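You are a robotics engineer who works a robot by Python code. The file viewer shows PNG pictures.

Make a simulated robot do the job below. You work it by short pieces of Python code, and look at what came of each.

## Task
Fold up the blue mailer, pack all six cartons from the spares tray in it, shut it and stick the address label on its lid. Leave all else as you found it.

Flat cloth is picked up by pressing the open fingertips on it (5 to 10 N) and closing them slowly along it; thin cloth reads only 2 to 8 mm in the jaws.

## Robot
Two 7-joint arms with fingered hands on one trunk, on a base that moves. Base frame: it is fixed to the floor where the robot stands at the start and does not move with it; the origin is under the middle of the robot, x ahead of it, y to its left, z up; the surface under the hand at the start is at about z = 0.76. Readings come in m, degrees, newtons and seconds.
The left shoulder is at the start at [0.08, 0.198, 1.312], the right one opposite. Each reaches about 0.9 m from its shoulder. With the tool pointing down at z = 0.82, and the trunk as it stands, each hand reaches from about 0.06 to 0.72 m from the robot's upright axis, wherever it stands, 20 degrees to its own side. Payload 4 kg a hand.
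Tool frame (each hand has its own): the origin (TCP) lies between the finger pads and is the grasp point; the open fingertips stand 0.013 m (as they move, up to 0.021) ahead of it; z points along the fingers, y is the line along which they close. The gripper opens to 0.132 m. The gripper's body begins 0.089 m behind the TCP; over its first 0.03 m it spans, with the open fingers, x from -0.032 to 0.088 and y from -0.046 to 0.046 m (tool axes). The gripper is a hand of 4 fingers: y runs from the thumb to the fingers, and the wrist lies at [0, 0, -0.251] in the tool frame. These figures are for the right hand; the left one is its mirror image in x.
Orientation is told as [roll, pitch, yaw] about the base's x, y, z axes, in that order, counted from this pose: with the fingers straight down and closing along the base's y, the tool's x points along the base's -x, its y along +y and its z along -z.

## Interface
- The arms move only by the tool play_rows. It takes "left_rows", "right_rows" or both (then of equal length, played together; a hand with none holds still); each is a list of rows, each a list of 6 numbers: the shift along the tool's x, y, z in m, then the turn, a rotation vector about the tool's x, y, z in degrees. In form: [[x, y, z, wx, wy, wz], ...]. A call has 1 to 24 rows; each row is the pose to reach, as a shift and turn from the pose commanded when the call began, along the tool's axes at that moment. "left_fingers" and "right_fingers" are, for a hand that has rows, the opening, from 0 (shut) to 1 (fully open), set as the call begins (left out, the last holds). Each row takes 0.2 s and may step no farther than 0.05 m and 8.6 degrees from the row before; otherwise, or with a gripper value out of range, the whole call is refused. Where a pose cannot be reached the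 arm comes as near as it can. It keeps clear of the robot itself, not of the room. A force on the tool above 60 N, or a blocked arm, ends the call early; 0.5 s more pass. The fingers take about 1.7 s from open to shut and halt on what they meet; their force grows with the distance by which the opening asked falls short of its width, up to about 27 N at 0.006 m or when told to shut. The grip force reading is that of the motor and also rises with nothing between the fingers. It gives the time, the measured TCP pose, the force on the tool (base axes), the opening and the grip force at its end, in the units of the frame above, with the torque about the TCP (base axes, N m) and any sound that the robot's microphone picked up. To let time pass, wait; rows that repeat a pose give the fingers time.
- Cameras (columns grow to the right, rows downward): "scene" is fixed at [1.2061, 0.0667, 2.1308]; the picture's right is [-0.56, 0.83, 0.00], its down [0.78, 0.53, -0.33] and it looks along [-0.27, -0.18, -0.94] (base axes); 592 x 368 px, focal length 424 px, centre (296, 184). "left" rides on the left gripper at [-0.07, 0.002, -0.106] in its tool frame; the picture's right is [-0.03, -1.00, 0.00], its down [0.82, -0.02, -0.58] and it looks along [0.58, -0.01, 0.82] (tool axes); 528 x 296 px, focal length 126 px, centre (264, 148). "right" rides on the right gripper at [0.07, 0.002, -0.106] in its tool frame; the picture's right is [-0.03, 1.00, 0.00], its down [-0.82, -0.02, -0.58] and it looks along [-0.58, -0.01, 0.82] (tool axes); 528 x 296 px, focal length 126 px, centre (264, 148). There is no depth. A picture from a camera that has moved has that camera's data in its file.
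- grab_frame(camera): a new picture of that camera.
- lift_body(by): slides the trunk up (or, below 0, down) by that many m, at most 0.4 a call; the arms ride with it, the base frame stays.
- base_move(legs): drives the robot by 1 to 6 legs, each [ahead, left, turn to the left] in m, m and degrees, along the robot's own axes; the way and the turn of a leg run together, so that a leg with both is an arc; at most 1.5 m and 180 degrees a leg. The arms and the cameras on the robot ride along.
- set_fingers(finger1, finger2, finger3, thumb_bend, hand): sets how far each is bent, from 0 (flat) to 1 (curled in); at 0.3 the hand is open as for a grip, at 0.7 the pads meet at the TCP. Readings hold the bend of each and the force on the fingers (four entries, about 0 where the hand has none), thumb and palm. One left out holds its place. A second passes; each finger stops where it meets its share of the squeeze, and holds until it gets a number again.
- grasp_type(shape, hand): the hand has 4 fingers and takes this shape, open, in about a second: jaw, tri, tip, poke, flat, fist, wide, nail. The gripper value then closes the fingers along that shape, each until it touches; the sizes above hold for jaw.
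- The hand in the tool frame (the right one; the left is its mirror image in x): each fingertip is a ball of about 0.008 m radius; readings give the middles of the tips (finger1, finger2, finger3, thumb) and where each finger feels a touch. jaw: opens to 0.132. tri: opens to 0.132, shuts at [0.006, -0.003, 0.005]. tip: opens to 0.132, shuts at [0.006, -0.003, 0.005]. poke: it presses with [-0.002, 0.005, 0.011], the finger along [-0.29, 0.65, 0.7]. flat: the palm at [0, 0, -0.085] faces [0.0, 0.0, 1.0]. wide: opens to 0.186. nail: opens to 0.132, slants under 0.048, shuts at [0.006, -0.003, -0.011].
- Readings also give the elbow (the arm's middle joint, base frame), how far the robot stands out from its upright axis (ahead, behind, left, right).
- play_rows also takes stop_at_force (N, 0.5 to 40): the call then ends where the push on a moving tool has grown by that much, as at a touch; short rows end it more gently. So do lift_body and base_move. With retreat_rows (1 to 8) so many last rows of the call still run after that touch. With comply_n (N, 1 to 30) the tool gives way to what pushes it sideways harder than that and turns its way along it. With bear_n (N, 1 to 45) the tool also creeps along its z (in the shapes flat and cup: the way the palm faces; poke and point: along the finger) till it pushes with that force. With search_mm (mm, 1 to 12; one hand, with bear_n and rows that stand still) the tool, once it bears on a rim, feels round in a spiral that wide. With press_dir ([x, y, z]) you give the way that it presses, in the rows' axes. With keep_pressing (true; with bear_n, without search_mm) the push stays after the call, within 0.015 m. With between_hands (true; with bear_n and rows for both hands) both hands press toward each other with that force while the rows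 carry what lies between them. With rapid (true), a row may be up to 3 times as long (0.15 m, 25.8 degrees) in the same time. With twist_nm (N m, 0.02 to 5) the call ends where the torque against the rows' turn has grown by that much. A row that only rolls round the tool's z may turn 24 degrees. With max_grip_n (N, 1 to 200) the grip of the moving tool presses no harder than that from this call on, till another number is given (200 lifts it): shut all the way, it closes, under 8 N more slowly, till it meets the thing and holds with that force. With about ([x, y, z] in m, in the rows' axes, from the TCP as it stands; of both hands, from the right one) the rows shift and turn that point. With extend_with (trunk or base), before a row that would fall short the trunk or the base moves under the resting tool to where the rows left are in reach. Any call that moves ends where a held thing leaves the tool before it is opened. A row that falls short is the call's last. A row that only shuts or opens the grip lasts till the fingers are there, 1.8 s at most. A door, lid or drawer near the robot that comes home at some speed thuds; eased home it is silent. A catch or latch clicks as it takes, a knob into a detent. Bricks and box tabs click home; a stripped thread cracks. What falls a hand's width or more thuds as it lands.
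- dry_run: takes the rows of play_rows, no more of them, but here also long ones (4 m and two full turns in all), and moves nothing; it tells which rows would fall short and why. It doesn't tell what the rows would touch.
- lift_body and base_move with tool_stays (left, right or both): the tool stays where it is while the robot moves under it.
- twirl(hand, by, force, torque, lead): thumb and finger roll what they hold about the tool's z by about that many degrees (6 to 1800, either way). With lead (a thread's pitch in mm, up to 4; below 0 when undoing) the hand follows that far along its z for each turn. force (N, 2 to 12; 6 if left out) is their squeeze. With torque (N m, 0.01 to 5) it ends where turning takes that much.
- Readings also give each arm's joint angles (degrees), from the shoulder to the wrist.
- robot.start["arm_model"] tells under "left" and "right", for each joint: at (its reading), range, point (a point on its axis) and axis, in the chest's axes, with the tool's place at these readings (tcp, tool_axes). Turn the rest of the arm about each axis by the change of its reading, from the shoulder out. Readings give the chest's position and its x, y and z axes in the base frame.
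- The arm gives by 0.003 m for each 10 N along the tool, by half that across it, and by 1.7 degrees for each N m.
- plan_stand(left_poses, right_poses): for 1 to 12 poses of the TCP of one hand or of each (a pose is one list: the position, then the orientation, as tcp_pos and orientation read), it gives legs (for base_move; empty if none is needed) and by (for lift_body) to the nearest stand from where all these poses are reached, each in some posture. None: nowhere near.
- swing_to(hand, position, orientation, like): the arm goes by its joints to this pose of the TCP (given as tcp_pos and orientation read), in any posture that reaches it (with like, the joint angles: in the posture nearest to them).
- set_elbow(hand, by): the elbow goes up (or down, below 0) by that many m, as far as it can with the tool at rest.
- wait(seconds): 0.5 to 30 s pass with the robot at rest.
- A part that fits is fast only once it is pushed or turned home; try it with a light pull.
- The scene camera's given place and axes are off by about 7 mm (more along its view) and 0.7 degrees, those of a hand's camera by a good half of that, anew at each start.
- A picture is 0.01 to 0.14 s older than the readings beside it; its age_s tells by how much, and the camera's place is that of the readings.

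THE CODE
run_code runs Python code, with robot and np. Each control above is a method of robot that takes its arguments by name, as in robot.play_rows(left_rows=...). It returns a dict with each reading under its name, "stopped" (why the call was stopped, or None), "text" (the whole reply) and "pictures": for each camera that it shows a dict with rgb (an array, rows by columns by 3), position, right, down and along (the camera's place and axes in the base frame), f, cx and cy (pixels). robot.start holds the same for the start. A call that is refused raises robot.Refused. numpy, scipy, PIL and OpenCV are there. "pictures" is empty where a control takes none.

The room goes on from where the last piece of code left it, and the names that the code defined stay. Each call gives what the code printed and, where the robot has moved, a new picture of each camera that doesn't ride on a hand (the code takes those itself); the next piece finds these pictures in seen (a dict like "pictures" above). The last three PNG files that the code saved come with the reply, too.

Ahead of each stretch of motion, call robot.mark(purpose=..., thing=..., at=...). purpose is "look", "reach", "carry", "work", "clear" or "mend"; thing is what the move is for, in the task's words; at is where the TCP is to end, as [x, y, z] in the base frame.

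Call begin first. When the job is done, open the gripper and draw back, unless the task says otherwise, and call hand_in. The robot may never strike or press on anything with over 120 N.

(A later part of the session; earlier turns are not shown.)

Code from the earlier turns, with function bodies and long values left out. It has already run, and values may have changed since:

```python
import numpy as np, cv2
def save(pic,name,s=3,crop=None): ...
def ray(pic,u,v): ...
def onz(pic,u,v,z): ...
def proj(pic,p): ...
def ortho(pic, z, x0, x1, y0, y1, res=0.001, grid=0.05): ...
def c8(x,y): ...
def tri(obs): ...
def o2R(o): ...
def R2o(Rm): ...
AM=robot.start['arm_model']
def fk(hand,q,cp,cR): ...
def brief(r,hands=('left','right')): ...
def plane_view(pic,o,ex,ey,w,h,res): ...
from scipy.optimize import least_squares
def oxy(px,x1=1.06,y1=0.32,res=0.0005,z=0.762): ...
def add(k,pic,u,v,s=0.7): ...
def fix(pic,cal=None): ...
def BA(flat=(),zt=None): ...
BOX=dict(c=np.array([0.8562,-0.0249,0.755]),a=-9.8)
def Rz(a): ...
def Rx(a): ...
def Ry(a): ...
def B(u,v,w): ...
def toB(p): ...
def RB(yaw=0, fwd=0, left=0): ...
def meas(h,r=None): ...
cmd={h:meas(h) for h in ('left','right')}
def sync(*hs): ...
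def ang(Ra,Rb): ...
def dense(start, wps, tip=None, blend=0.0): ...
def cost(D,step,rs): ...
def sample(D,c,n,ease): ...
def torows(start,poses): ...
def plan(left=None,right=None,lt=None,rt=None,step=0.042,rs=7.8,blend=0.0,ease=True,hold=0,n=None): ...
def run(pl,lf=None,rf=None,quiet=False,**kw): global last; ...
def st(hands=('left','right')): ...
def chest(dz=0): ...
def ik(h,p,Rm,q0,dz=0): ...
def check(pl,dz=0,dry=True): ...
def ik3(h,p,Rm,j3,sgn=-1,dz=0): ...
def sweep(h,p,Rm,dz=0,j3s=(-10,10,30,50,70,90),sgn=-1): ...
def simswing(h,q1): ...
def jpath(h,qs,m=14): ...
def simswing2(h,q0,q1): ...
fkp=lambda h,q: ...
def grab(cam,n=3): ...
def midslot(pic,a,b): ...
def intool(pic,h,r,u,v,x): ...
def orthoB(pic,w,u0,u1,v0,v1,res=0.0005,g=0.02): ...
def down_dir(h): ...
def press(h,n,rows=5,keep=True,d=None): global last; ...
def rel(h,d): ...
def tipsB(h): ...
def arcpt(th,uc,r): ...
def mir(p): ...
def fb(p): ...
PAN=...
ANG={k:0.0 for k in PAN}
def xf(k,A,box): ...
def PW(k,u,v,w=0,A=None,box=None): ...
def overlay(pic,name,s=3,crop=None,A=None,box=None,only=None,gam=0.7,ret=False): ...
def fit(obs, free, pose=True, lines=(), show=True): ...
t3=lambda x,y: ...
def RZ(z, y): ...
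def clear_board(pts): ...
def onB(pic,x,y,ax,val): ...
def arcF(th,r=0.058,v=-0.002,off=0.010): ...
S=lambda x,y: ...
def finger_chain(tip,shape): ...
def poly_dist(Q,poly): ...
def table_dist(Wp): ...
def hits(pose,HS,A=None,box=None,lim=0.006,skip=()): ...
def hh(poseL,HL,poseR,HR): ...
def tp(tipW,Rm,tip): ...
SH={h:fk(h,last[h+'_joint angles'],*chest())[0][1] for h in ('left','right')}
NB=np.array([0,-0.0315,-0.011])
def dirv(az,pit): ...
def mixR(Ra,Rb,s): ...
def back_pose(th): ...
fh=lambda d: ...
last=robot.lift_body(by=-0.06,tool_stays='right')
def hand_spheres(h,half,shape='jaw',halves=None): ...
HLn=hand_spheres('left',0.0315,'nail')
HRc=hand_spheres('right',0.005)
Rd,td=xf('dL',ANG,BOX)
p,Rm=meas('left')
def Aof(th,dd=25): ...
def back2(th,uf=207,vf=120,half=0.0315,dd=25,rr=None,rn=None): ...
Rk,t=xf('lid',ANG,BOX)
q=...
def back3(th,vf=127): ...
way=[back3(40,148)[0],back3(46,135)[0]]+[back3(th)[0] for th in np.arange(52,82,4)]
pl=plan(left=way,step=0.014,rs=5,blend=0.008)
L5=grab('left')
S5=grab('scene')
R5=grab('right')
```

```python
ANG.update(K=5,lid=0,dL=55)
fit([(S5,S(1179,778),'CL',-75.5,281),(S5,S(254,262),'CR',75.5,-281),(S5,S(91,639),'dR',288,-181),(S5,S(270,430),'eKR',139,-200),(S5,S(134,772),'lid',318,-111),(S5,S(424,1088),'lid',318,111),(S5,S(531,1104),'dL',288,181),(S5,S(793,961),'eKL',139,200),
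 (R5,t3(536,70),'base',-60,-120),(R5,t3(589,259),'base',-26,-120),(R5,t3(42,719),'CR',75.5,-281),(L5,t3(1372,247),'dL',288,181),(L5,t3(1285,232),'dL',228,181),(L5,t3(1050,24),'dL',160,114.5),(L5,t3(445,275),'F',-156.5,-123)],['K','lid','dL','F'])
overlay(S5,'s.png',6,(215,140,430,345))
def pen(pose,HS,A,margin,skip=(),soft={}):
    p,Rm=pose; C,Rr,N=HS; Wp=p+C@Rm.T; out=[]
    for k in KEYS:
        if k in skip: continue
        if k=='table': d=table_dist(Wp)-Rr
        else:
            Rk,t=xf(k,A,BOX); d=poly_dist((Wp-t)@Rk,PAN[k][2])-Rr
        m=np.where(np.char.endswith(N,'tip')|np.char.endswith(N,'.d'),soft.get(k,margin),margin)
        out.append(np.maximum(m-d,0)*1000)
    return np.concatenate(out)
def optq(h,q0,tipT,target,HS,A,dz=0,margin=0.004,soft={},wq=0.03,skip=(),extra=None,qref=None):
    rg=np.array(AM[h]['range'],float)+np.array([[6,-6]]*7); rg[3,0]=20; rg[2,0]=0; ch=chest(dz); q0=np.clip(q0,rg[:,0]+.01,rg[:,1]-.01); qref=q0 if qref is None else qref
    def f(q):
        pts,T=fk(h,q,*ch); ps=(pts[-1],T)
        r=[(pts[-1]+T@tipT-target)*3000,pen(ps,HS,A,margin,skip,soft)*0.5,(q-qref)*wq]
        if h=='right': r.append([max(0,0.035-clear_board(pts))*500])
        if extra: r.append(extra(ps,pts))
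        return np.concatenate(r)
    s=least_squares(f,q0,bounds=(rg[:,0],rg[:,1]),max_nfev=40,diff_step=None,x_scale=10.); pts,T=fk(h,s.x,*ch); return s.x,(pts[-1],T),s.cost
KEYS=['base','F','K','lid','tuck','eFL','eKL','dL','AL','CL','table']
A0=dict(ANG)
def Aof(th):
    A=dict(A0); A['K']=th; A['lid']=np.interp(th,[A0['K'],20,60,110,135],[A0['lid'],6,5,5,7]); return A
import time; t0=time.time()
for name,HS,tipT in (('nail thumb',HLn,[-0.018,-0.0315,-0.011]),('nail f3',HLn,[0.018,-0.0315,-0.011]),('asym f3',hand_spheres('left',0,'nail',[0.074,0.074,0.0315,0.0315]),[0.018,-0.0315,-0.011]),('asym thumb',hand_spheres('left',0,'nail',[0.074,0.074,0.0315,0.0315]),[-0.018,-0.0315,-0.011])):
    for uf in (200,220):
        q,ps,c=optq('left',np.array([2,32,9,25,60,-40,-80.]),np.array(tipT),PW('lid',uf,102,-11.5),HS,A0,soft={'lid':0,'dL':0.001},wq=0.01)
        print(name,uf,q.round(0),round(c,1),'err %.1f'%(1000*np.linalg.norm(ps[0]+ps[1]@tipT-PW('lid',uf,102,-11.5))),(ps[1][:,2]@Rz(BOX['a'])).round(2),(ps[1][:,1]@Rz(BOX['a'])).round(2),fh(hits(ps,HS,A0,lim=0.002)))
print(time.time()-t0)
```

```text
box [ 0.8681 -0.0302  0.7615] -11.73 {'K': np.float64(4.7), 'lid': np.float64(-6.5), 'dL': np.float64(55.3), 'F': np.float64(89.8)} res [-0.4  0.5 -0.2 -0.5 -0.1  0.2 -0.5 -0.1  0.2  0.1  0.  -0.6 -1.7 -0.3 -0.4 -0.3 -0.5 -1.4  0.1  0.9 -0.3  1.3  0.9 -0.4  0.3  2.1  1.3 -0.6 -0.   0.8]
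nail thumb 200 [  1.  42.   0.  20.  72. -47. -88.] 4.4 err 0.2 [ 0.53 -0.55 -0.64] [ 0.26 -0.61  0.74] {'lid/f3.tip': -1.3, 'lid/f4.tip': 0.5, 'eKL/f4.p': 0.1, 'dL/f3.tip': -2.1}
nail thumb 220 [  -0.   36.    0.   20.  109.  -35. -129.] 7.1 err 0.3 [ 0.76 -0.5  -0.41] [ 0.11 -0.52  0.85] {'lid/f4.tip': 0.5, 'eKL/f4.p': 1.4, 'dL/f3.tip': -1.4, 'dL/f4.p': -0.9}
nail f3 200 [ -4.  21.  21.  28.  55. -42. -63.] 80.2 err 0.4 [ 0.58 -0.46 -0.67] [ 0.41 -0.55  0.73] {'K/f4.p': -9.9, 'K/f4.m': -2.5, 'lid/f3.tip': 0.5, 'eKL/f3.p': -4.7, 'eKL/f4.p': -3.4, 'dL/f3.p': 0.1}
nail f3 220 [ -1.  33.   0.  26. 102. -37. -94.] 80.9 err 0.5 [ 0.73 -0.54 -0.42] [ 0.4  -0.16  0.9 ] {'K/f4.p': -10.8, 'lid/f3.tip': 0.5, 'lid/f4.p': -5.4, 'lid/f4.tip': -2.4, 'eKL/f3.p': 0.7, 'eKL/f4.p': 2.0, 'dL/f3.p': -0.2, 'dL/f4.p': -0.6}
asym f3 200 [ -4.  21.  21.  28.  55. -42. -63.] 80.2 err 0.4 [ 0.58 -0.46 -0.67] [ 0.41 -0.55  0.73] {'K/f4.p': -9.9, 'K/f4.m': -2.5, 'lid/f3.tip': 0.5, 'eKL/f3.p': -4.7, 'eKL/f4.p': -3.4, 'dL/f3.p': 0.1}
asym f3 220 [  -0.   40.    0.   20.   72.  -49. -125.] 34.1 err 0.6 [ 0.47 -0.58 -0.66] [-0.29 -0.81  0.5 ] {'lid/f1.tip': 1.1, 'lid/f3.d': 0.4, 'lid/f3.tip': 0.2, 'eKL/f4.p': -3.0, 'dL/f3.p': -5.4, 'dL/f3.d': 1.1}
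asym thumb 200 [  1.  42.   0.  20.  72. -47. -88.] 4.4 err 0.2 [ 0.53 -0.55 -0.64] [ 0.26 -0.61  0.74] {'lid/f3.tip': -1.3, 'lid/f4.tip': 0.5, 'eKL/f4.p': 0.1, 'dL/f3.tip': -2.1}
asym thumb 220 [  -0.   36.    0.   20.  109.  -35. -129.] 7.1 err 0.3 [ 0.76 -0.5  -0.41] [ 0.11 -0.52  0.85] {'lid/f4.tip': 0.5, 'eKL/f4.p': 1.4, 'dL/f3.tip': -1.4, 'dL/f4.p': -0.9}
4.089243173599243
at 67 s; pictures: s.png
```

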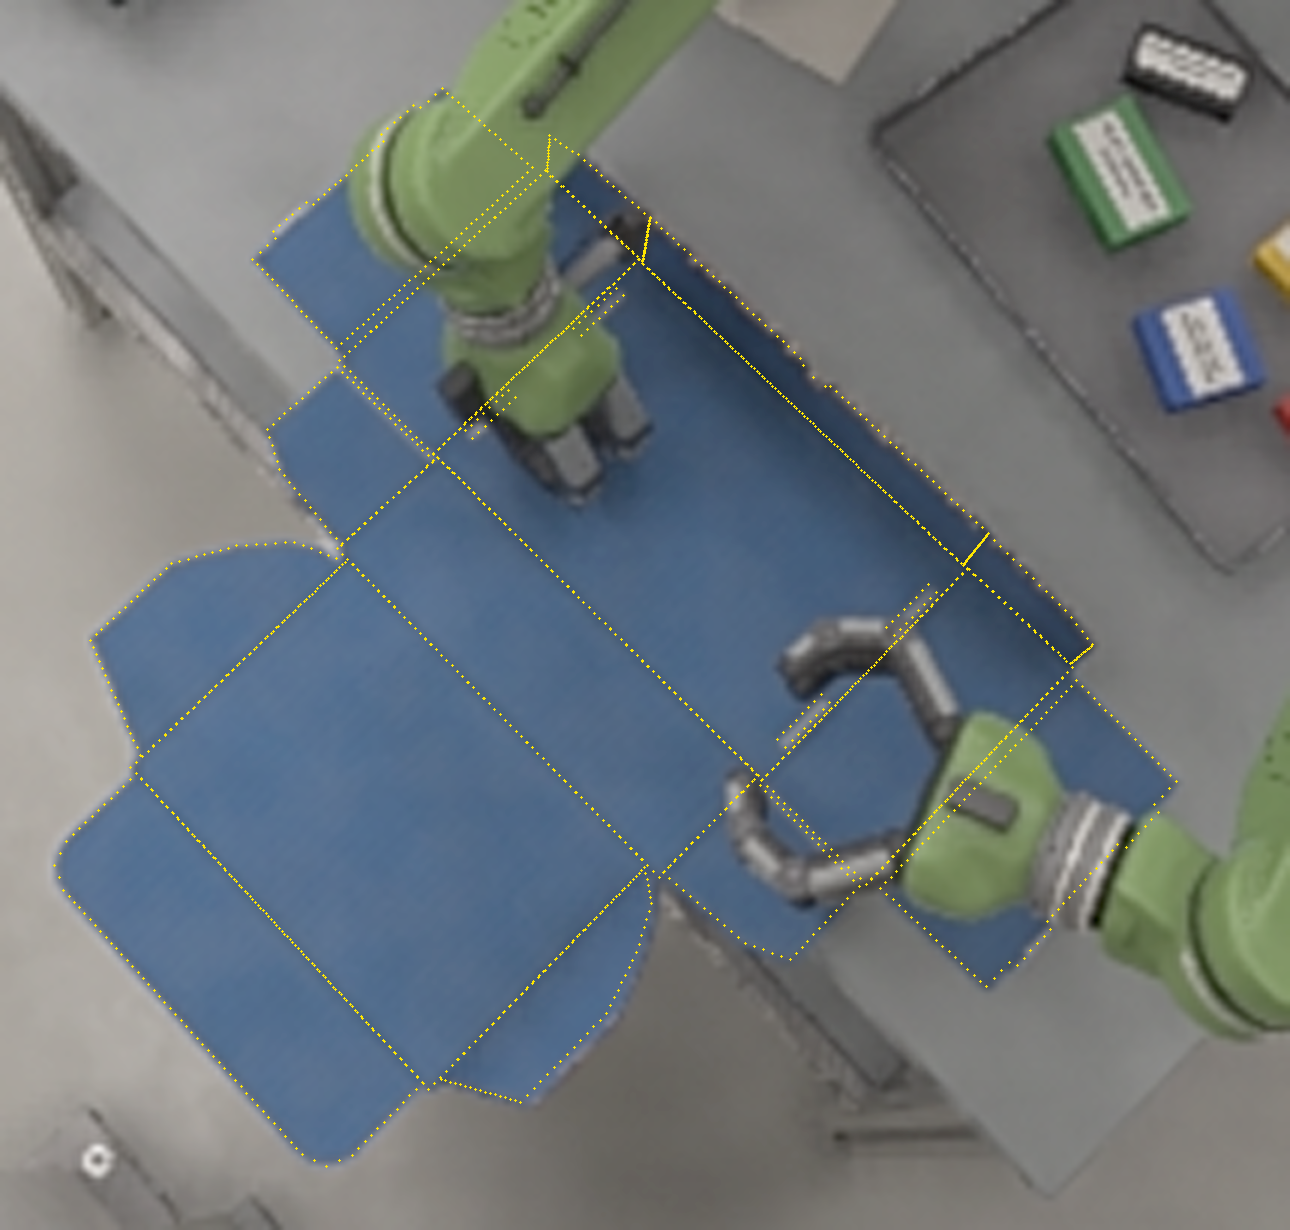

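```python
TH=np.array([-0.018,-0.0315,-0.011])
def chain(ths,q,HS,tipT,uf,vf,dz,wq=0.04,show=True,soft={'lid':0,'dL':0.0}):
    out=[]
    for th in ths:
        A=Aof(th); tgt=PW('lid',uf,vf,-11.5,A); q,ps,c=optq('left',q,tipT,tgt,HS,A,dz=dz,soft=soft,wq=wq); out.append((th,q,ps))
        if show: print(round(th),q.round(0),round(c,1),'err %.1f'%(1000*np.linalg.norm(ps[0]+ps[1]@tipT-tgt)),(ps[1][:,2]@Rz(BOX['a'])).round(2),(ps[1][:,1]@Rz(BOX['a'])).round(2),fh(hits(ps,HS,A,lim=0.001)))
    return out
c1=chain([4.7,12,20,30,40,50,60,70,82],np.array([0,39,0,20,85,-42,-100.]),HLn,TH,208,102,0)
print('stage 2, nail'); c2=chain([45,60,75,90,105,120,128,135],c1[4][1],HLn,TH,208,102,0.045)
HLa=hand_spheres('left',0,'nail',[0.095,0.095,0.0315,0.0315])
print('stage 2, upper fingers wide'); c3=chain([45,60,75,90,105,120,128,135],c1[4][1],HLa,TH,208,102,0.045)
```

```text
5 [   1.   40.    0.   20.   85.  -43. -103.] 1.9 err 0.1 [ 0.62 -0.56 -0.54] [ 0.2  -0.55  0.81] {'lid/f3.tip': -0.0, 'lid/f4.tip': 0.5, 'dL/f3.tip': -1.7}
12 [   4.   38.    0.   22.   97.  -51. -112.] 0.3 err 0.0 [ 0.63 -0.65 -0.42] [ 0.07 -0.5   0.86] {'lid/f3.tip': 0.4, 'lid/f4.tip': 0.5, 'dL/f3.tip': -0.0}
20 [   6.   37.    2.   24.  100.  -60. -110.] 0.1 err 0.0 [ 0.6  -0.72 -0.36] [-0.01 -0.45  0.89] {'lid/f4.tip': 0.5}
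30 [   8.   33.    4.   28.  106.  -67. -111.] 0.1 err 0.0 [ 0.58 -0.77 -0.26] [-0.11 -0.4   0.91] {'lid/f4.tip': 0.5}
40 [   9.   27.    5.   35.  111.  -73. -120.] 0.2 err 0.0 [ 0.58 -0.8  -0.16] [-0.32 -0.4   0.86] {'lid/f4.tip': 0.5}
50 [  10.   21.    6.   42.  117.  -76. -128.] 0.2 err 0.0 [ 0.58 -0.81 -0.06] [-0.48 -0.4   0.78] {'lid/f4.tip': 0.5}
60 [  10.   16.    6.   47.  124.  -80. -137.] 0.1 err 0.0 [ 0.58 -0.82  0.03] [-0.61 -0.4   0.68] {'lid/f4.tip': 0.5}
70 [  11.   13.    5.   50.  131.  -84. -146.] 0.2 err 0.0 [ 0.57 -0.81  0.14] [-0.71 -0.4   0.58] {'lid/f4.tip': 0.5}
82 [  10.   12.    3.   47.  147.  -91. -157.] 0.4 err 0.0 [ 0.58 -0.75  0.31] [-0.77 -0.38  0.5 ] {'lid/f4.tip': 0.5}
stage 2, nail
45 [   8.   29.    0.   29.  122.  -67. -133.] 0.3 err 0.0 [ 0.67 -0.73 -0.12] [-0.28 -0.39  0.88] {'lid/f4.tip': 0.5}
60 [   9.   25.    1.   27.  139.  -81. -150.] 0.6 err 0.0 [ 0.66 -0.74  0.1 ] [-0.52 -0.37  0.77] {'lid/f4.tip': 0.5}
75 [   9.   20.    0.   31.  147.  -89. -160.] 0.2 err 0.0 [ 0.63 -0.74  0.23] [-0.68 -0.39  0.62] {'lid/f4.tip': 0.5}
90 [  14.   29.    0.   20.  141. -110. -149.] 71.6 err 0.3 [ 0.41 -0.89  0.2 ] [-0.77 -0.22  0.6 ] {'lid/f4.tip': 0.3, 'dL/f1.p': -3.4, 'dL/f2.p': -12.1}
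105 [  11.   21.   20.   36.  106. -122. -106.] 51.8 err 0.0 [-0.07 -0.92 -0.39] [-0.66 -0.25  0.71] {'lid/f4.tip': 0.5, 'dL/f1.p': -9.5, 'dL/f1.m': -1.8}
120 [  10.   20.   22.   33.  107. -128.  -98.] 0.1 err 0.0 [-0.17 -0.9  -0.4 ] [-0.56 -0.24  0.79] {'lid/f1.tip': 0.7, 'lid/f4.tip': 0.5}
128 [   9.   19.   23.   34.  105. -133. -100.] 0.0 err 0.0 [-0.25 -0.85 -0.45] [-0.63 -0.21  0.74] {'lid/f4.tip': 0.5}
135 [   7.   18.   23.   35.  102. -136. -102.] 0.0 err 0.0 [-0.32 -0.8  -0.51] [-0.69 -0.17  0.7 ] {'lid/f4.tip': 0.5}
stage 2, upper fingers wide
45 [   8.   29.    0.   29.  122.  -67. -133.] 0.3 err 0.0 [ 0.67 -0.73 -0.12] [-0.28 -0.39  0.88] {'lid/f4.tip': 0.5}
60 [   9.   24.    0.   32.  135.  -78. -148.] 0.4 err 0.0 [ 0.65 -0.75  0.07] [-0.52 -0.39  0.76] {'lid/f4.tip': 0.5}
75 [  12.   29.    0.   20.  141.  -96. -134.] 80.1 err 0.3 [ 0.56 -0.81  0.17] [-0.48 -0.15  0.86] {'lid/f4.tip': 0.3, 'dL/f1.p': -2.0, 'dL/f2.p': -11.7, 'dL/f2.m': -2.2}
90 [  14.   38.    0.   20.  118. -110. -105.] 54.3 err 0.3 [ 0.17 -0.98 -0.11] [-0.29 -0.15  0.94] {'lid/f4.d': 1.0, 'lid/f4.tip': 0.6, 'dL/f1.p': -10.6, 'dL/f1.m': -7.7}
105 [   8.   46.    1.   20.   99. -122.  -87.] 0.9 err 0.0 [-0.23 -0.87 -0.45] [-0.25 -0.39  0.89] {'lid/f4.tip': 0.5}
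120 [   4.   46.    1.   20.   95. -131.  -89.] 0.1 err 0.0 [-0.42 -0.74 -0.52] [-0.39 -0.37  0.84] {'lid/f4.tip': 0.5}
128 [   2.   46.    2.   21.   91. -135.  -90.] 0.0 err 0.0 [-0.51 -0.64 -0.57] [-0.47 -0.35  0.81] {'lid/f4.tip': 0.5}
135 [  -1.   45.    2.   22.   88. -138.  -92.] 0.0 err 0.0 [-0.58 -0.54 -0.62] [-0.54 -0.31  0.78] {'lid/f4.tip': 0.5}
at 67 s; pictures: none, as the robot has not moved
```

```python
def chain(ths,q,HS,tipT,uf,vf,dz,zref,wq=0.03,show=True,soft={'lid':0,'dL':0.0},wz=4,panel='lid',Af=None):
    out=[]
    for th in ths:
        A=(Af or Aof)(th); tgt=PW(panel,uf,vf,-11.5,A); zr=Rz(BOX['a'])@np.array(zref(th)); zr/=np.linalg.norm(zr)
        q,ps,c=optq('left',q,tipT,tgt,HS,A,dz=dz,soft=soft,wq=wq,extra=lambda ps,pts:(ps[1][:,2]-zr)*wz); out.append((th,q,ps))
        if show: print(round(th),q.round(0),round(c,1),'err %.1f'%(1000*np.linalg.norm(ps[0]+ps[1]@tipT-tgt)),(ps[1][:,2]@Rz(BOX['a'])).round(2),(ps[1][:,1]@Rz(BOX['a'])).round(2),fh(hits(ps,HS,A,lim=0.001)))
    return out
c1=chain([4.7,12,20,30,40,50,60,70,82],np.array([0,39,0,20,85,-42,-100.]),HLn,TH,210,100,0,lambda th:[np.interp(th,[0,82],[0.65,0.55]),-0.65,-0.45])
ps0=c1[0][2]; Rm=ps0[1]; t0_=ps0[0]+Rm@TH
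sync('left')
for off in ((0,0,-0.004),(-0.003,0.02,-0.006),(-0.008,0.045,-0.006),(-0.012,0.075,0.0),(-0.02,0.09,0.03),(-0.04,0.09,0.08)):
    ps=tp(t0_+Rz(BOX['a'])@off,Rm,TH); print(off,fh(hits(ps,HLn,A0,lim=0.004)))
```

```text
5 [   1.   39.    0.   20.   92.  -41. -108.] 4.7 err 0.2 [ 0.66 -0.56 -0.5 ] [ 0.19 -0.52  0.83] {'lid/f3.tip': -0.7, 'lid/f4.tip': 0.5, 'eKL/f4.p': 0.2, 'dL/f3.tip': -2.3, 'dL/f4.p': 0.5}
12 [   4.   37.    0.   20.  108.  -50. -121.] 0.7 err 0.1 [ 0.69 -0.63 -0.35] [ 0.04 -0.45  0.89] {'lid/f3.tip': -0.0, 'lid/f4.tip': 0.5, 'dL/f3.tip': -0.5}
20 [   6.   38.    0.   21.  107.  -61. -124.] 0.3 err 0.0 [ 0.61 -0.73 -0.3 ] [-0.14 -0.47  0.87] {'lid/f3.tip': 0.5, 'lid/f4.tip': 0.5, 'dL/f3.tip': 0.8}
30 [   7.   32.    6.   25.  111.  -66. -115.] 0.6 err 0.0 [ 0.62 -0.76 -0.22] [-0.12 -0.36  0.92] {'lid/f4.tip': 0.5}
40 [   8.   22.   11.   35.  115.  -68. -120.] 1.1 err 0.0 [ 0.64 -0.76 -0.12] [-0.26 -0.37  0.89] {'lid/f4.tip': 0.5}
50 [   8.   16.   11.   41.  121.  -70. -128.] 1.8 err 0.0 [ 0.65 -0.76 -0.02] [-0.41 -0.37  0.83] {'lid/f4.tip': 0.5}
60 [  10.   16.    9.   42.  127.  -81. -140.] 2.6 err 0.0 [ 0.58 -0.81  0.07] [-0.62 -0.38  0.68] {'lid/f4.tip': 0.5}
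70 [  13.   22.    6.   39.  127.  -99. -156.] 3.3 err 0.0 [ 0.38 -0.92  0.05] [-0.89 -0.34  0.3 ] {'lid/f3.tip': 0.8, 'lid/f4.tip': 0.5}
82 [  14.   18.    6.   44.  129. -106. -166.] 3.7 err 0.0 [ 0.32 -0.94  0.08] [-0.95 -0.32  0.05] {'lid/f3.tip': -0.5, 'lid/f4.tip': 0.5}
(0, 0, -0.004) {'lid/f3.tip': 0.5, 'eKL/f4.p': -0.9, 'dL/f3.tip': -0.1, 'dL/f4.p': 1.7}
(-0.003, 0.02, -0.006) {'eKL/f4.p': -2.3}
(-0.008, 0.045, -0.006) {'eKL/f4.p': -3.0, 'dL/f2.tip': -0.8}
(-0.012, 0.075, 0.0) {'dL/f1.d': -0.9, 'dL/f1.tip': -8.3, 'dL/f2.d': 2.6, 'dL/f2.tip': 1.7}
(-0.02, 0.09, 0.03) {}
(-0.04, 0.09, 0.08) {}
at 67 s; pictures: none, as the robot has not moved
```

```python
q=c1[0][1].copy(); way=[]
for uf,vf,n in ((211,101,-14),(212,116,-17),(211,132,-12),(208,150,4),(204,168,28),(198,186,58)):
    tgt=PW('lid',uf,vf,n,A0); q,ps,c=optq('left',q,TH,tgt,HLn,A0,margin=0.005,soft={'lid':0.002,'dL':0.002 if vf<110 else 0.005},wq=0.05); way.append(ps)
    print(q.round(0),round(c,1),(ps[1][:,2]@Rz(BOX['a'])).round(2),fh(hits(ps,HLn,A0,lim=0.003)))
pl=plan(left=way[::-1],step=0.02,blend=0.012); check(pl)
print([fh(hits(ps,HLn,A0,lim=0.001)) for ps in pl['left']])
```

```text
[   1.   39.    0.   20.   90.  -40. -108.] 8.0 [ 0.66 -0.54 -0.52] {'lid/f3.tip': 0.6, 'lid/f4.tip': 3.0, 'eKL/f4.p': 0.6, 'dL/f3.tip': -0.5, 'dL/f4.p': 0.6}
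[   2.   39.    0.   20.   85.  -41. -111.] 0.0 [ 0.64 -0.53 -0.55] {}
[   4.   39.    1.   20.   86.  -45. -110.] 0.0 [ 0.64 -0.55 -0.54] {}
[   8.   38.    3.   20.   87.  -53. -108.] 0.1 [ 0.61 -0.61 -0.51] {}
[  12.   38.    6.   20.   90.  -63. -106.] 0.2 [ 0.57 -0.67 -0.47] {}
[  15.   38.    9.   21.   93.  -74. -104.] 0.2 [ 0.52 -0.74 -0.43] {}
left 18 rows; ik err [0.003 0.001 0.302] q end [   1.   39.   -3.   23.   89.  -40. -106.]
every row is in reach
left fingertips at the last pose, as now bent (base frame): [[1.101, -0.011, 0.804], [1.131, 0.007, 0.812], [1.126, 0.041, 0.762], [1.096, 0.024, 0.753]]
[{}, {}, {}, {}, {}, {}, {}, {}, {}, {}, {}, {}, {}, {}, {}, {}, {}, {'lid/f3.tip': 0.6, 'eKL/f4.p': 0.6, 'dL/f3.tip': -0.5, 'dL/f4.p': 0.6}]
at 67 s; pictures: scene
```

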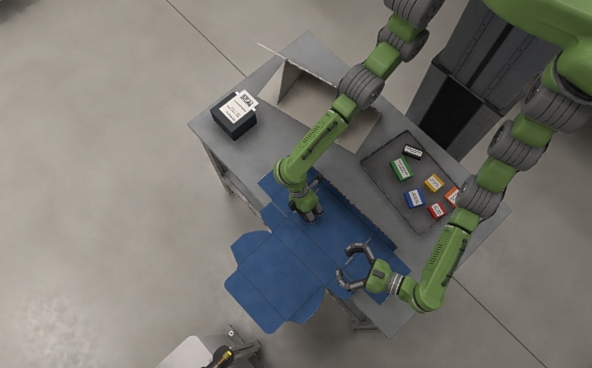

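```python
robot.mark(purpose='mend',thing='blue mailer',at=pl['left'][-1][0].tolist())
run(pl); print(tipsB('left'))
Rk,t=xf('lid',A0,BOX); p,Rm=meas('left'); print([(Rk.T@(p+Rm@np.array(x)-t)).round(4) for x in last['left_fingertips']])
L5=grab('left'); overlay(L5,'l.png'); S5=grab('scene'); overlay(S5,'s.png',6,(215,140,430,345))
```

```text
t 71.9 stopped: None | chest z 1.3348 |  []
  left B [0.2397 0.0873 0.0168] err mm [ 3.  -2.6  1.5] 0.3deg F_B [ 0.7 -0.1  0.4] open 0.0467 gf 0.1 ff [0.0, 0.0, 0.0, 0.0, 0.0, 0.1] q [0.7, 38.5, -2.4, 24.4, 87.7, -40.1, -105.3]
[[ 0.2244  0.0648  0.0432]
 [ 0.252   0.0871  0.0506]
 [ 0.2406  0.1215  0.0008]
 [ 0.2135  0.0981 -0.0083]]
[array([0.2234, 0.0648, 0.0391]), array([0.2507, 0.0871, 0.0473]), array([ 0.241 ,  0.1215, -0.0028]), array([ 0.2142,  0.0981, -0.0128])]
at 72 s; pictures: scene, l.png, s.png
```

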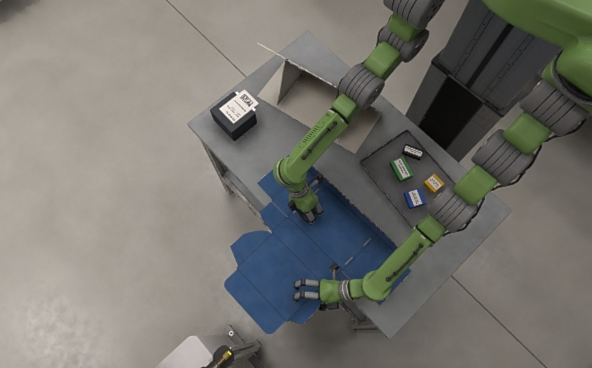

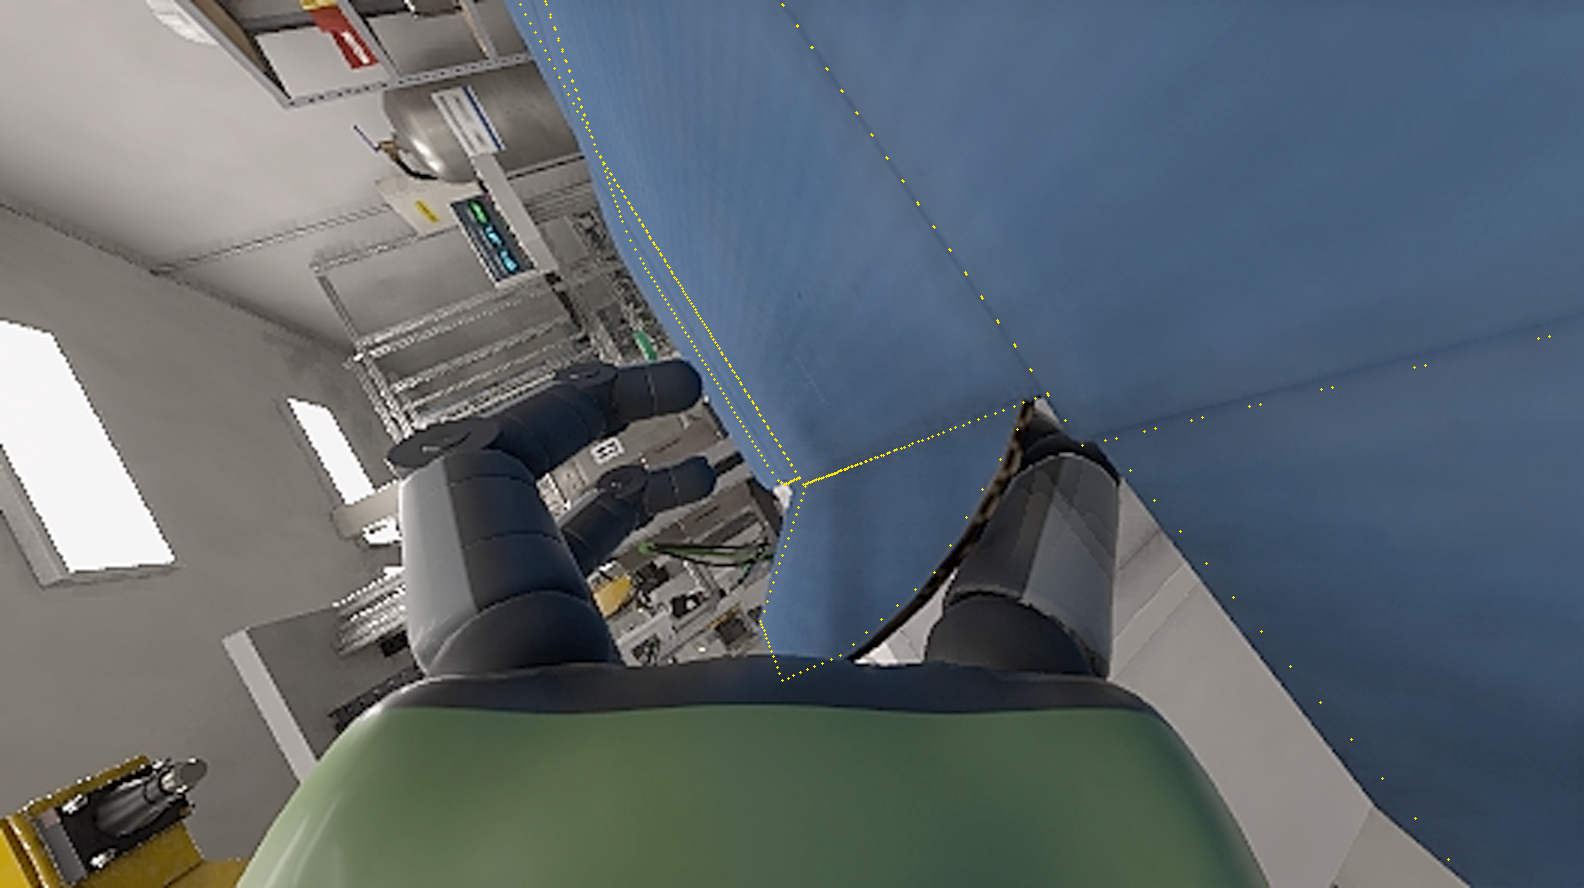

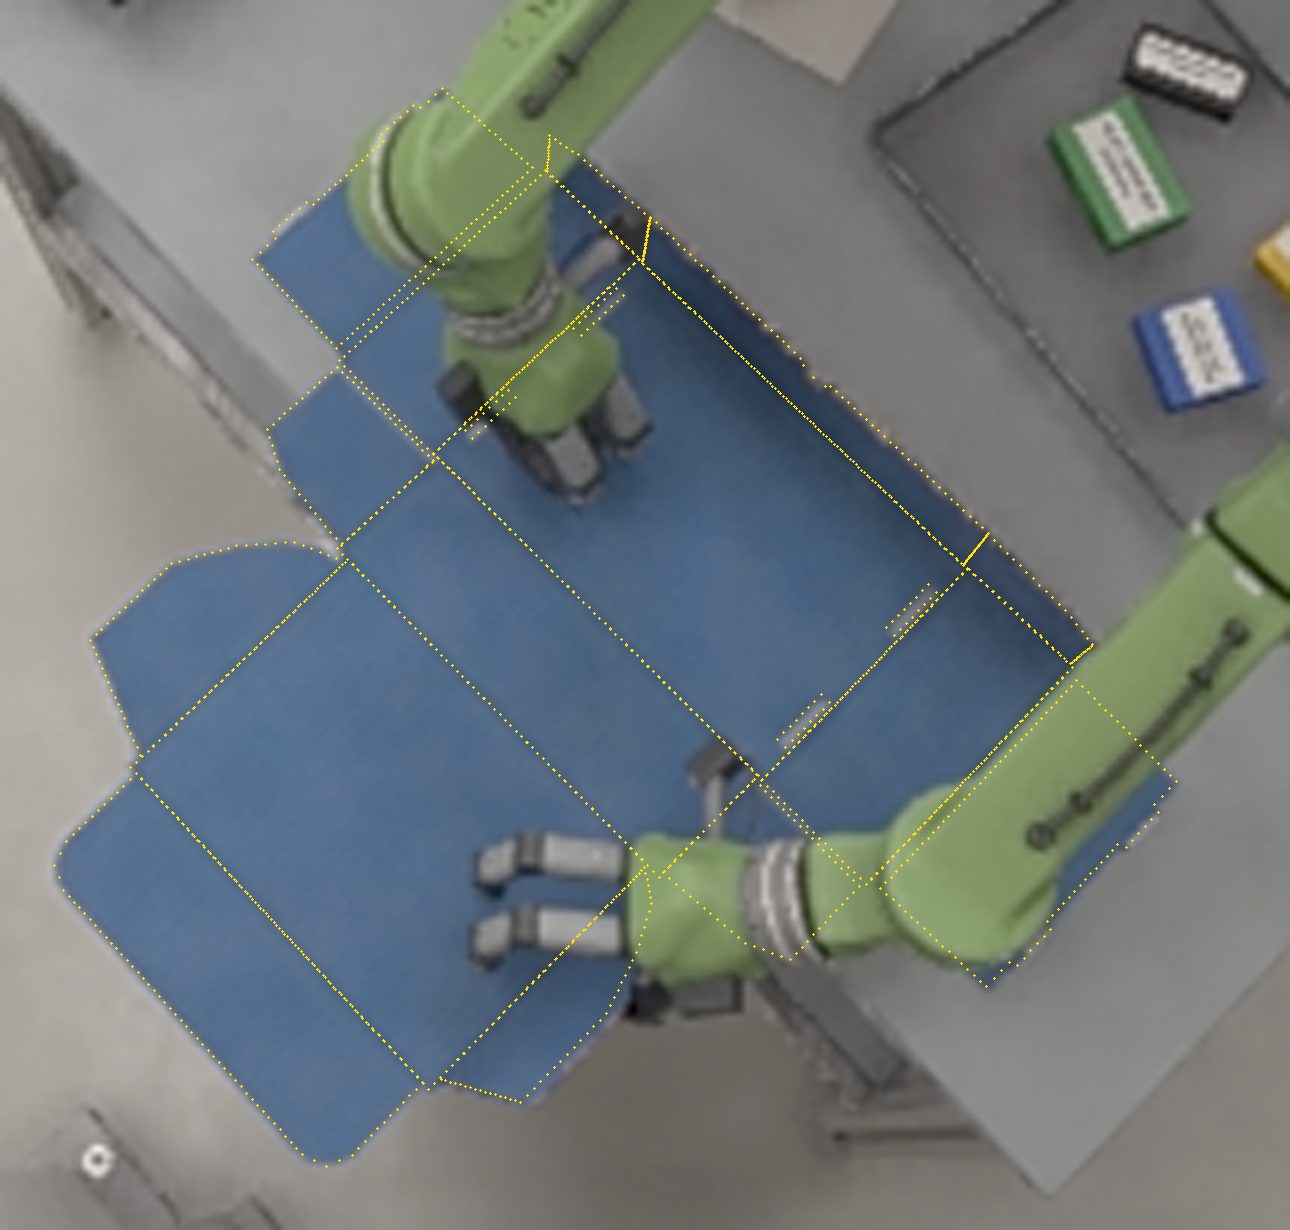

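```python
way=[c[2] for c in c1[1:]]
pl=plan(left=way,step=0.014,rs=5.5,blend=0.012); check(pl)
robot.mark(purpose='work',thing='blue mailer',at=pl['left'][-1][0].tolist())
run(pl); st(('right',)); ANG.update(Aof(82))
L5=grab('left'); overlay(L5,'l.png'); S5=grab('scene'); overlay(S5,'s.png',6,(215,140,430,345)); R5=grab('right'); overlay(R5,'r.png')
```

```text
left 22 rows; ik err [0.005 0.003 0.298] q end [  14.   22.   -3.   50.  129. -106. -165.]
every row is in reach
left fingertips at the last pose, as now bent (base frame): [[0.931, 0.038, 0.892], [0.934, 0.04, 0.928], [0.994, 0.047, 0.925], [0.993, 0.044, 0.889]]
t 76.8 stopped: None | chest z 1.3347 |  []
  left B [0.0822 0.0808 0.1484] err mm [ 1.7 -0.6  0.8] 0.0deg F_B [ 2.5 -0.6 -0.6] open 0.0442 gf 0.1 ff [0.0, 0.1, 1.0, 0.0, 0.4, 0.0] q [13.5, 21.8, -3.4, 51.0, 129.3, -105.3, -164.6]
t 76.8 stopped: None | chest z 1.3347 |  []
  right B [ 0.0254 -0.0682  0.0127] err mm [ 1.1 -0.6 -0.7] 0.2deg F_B [-4.7 -1.7 23.8] open 0.0 gf 27.1 ff [0.0, 0.1, 0.0, 0.1, 0.1, 0.1] q [-1.5, -6.4, 64.5, 18.9, 50.7, -92.0, -67.5]
  board clearance 0.024
at 77 s; pictures: scene, l.png, s.png, r.png
```

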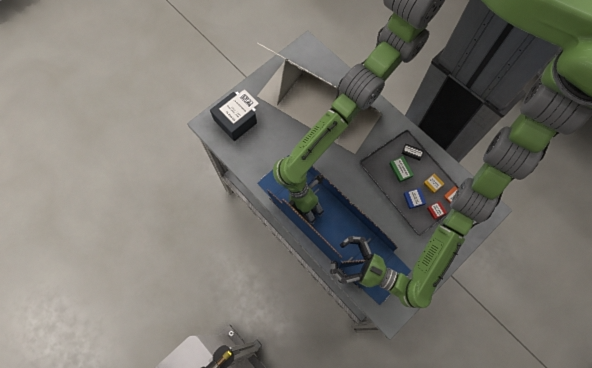

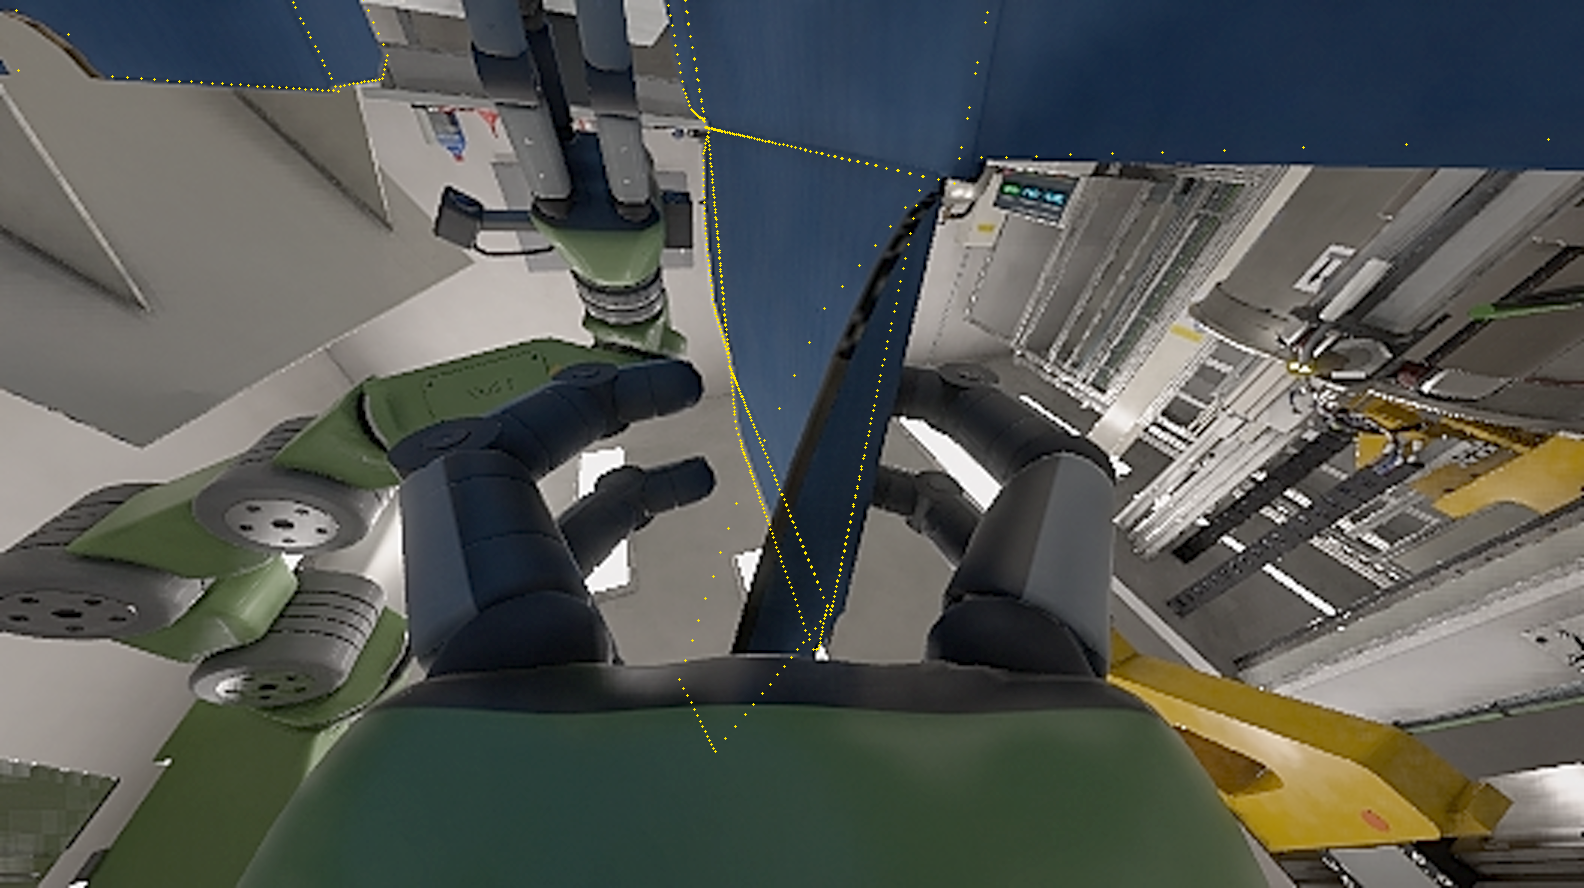

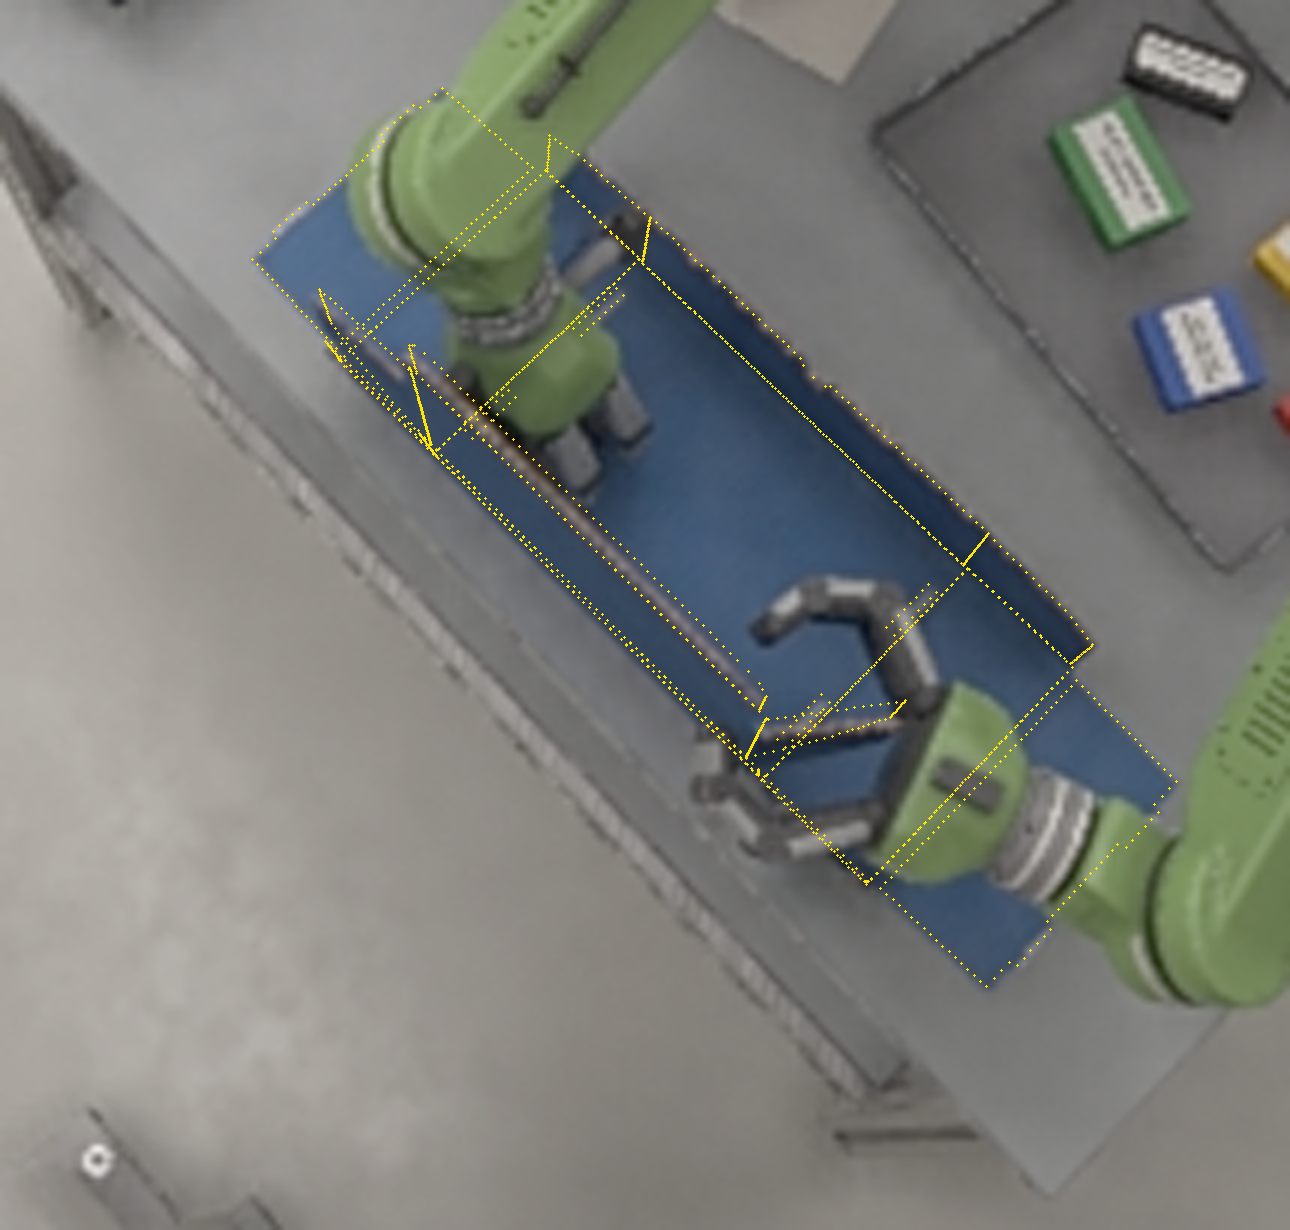

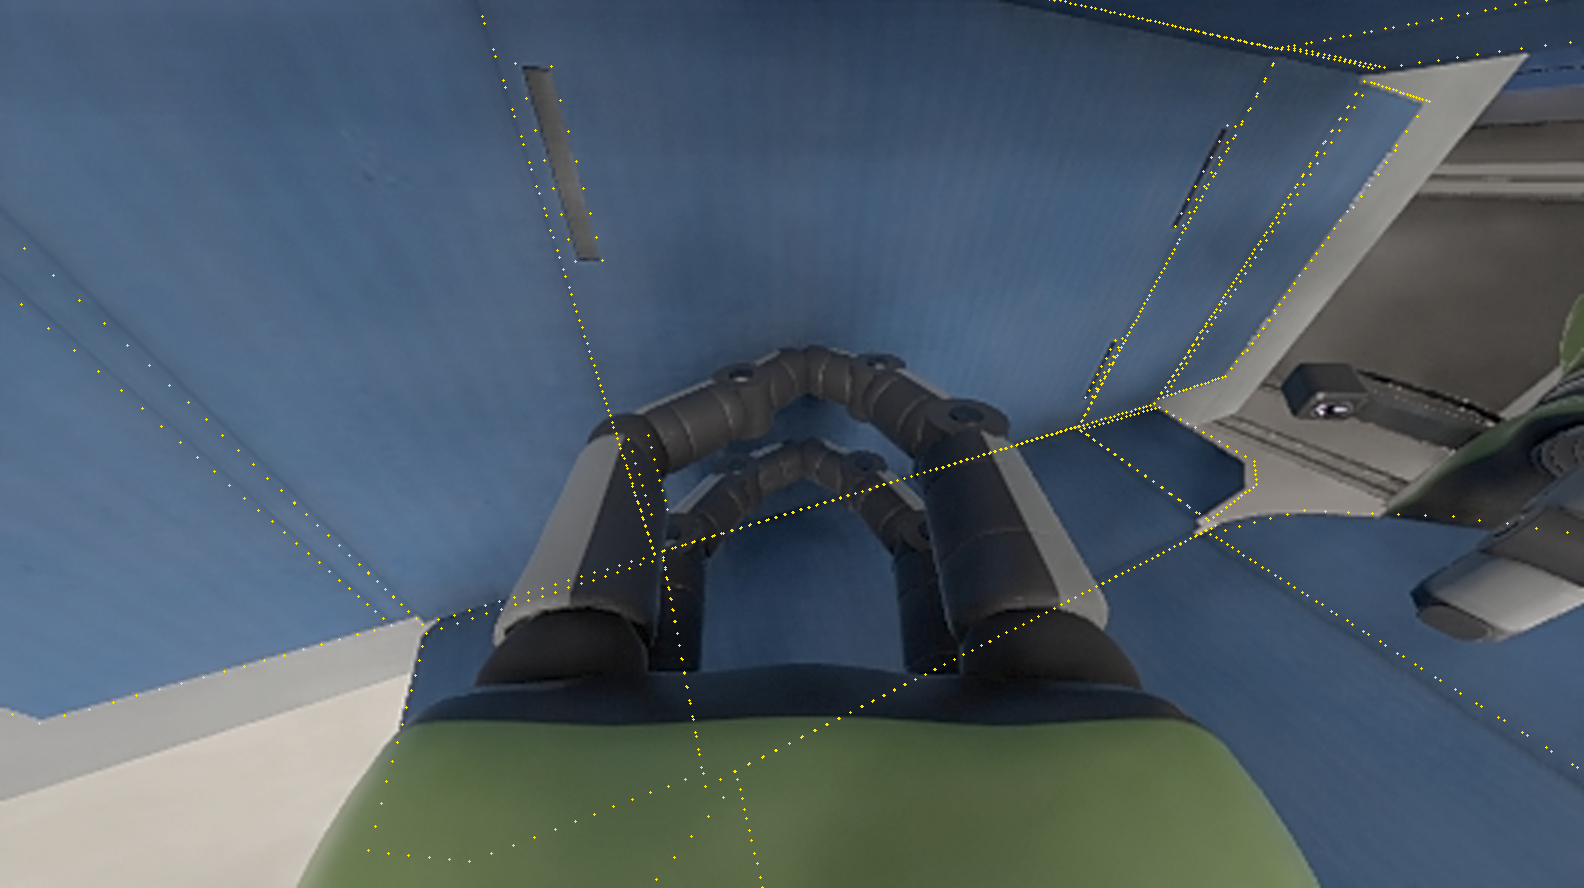

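```python
fit([(R5,t3(1245,459),'eKL',139,200),(R5,t3(1247,487),'eKL',150,178),(L5,t3(981,160),'K',155,123),(L5,t3(707,128),'lid',158,-114.5),(L5,t3(847,358),'dL',196,163)],['K','lid','dL'],pose=False,lines=[(S5,S(590,525),'tuck',(386,-90),(386,90))])
A0['dL']=ANG['dL']
way=[c[2] for c in c1[3:-1]][::-1]; way[-1]=(lambda a,b:((a[0]+b[0])/2,mixR(a[1],b[1],0.5)))(c1[3][2],c1[4][2])
pl=plan(left=way,step=0.018,rs=7,blend=0.012)
run(pl); ANG.update(K=42,lid=-4)
L5=grab('left'); overlay(L5,'l.png'); S5=grab('scene'); overlay(S5,'s.png',6,(215,140,430,345)); R5=grab('right'); overlay(R5,'r.png')
```

```text
box [ 0.8681 -0.0302  0.7615] -11.74 {'K': np.float64(69.8), 'lid': np.float64(27.3), 'dL': np.float64(55.7)} res [ -3.9   5.   -5.5   4.1  23.5  -8.7   8.9  -2.  -16.   26.2   9.9]
t 79.7 stopped: None | chest z 1.3347 |  []
  left B [0.2056 0.0878 0.1037] err mm [ 0.5 -2.2  1.5] 0.4deg F_B [ 0.5 -0.3 -0.8] open 0.0442 gf 0.1 ff [0.0, 0.1, 0.0, 0.0, 0.1, 0.1] q [7.4, 29.2, -1.4, 39.8, 111.3, -66.6, -115.0]
at 80 s; pictures: scene, l.png, s.png, r.png
```

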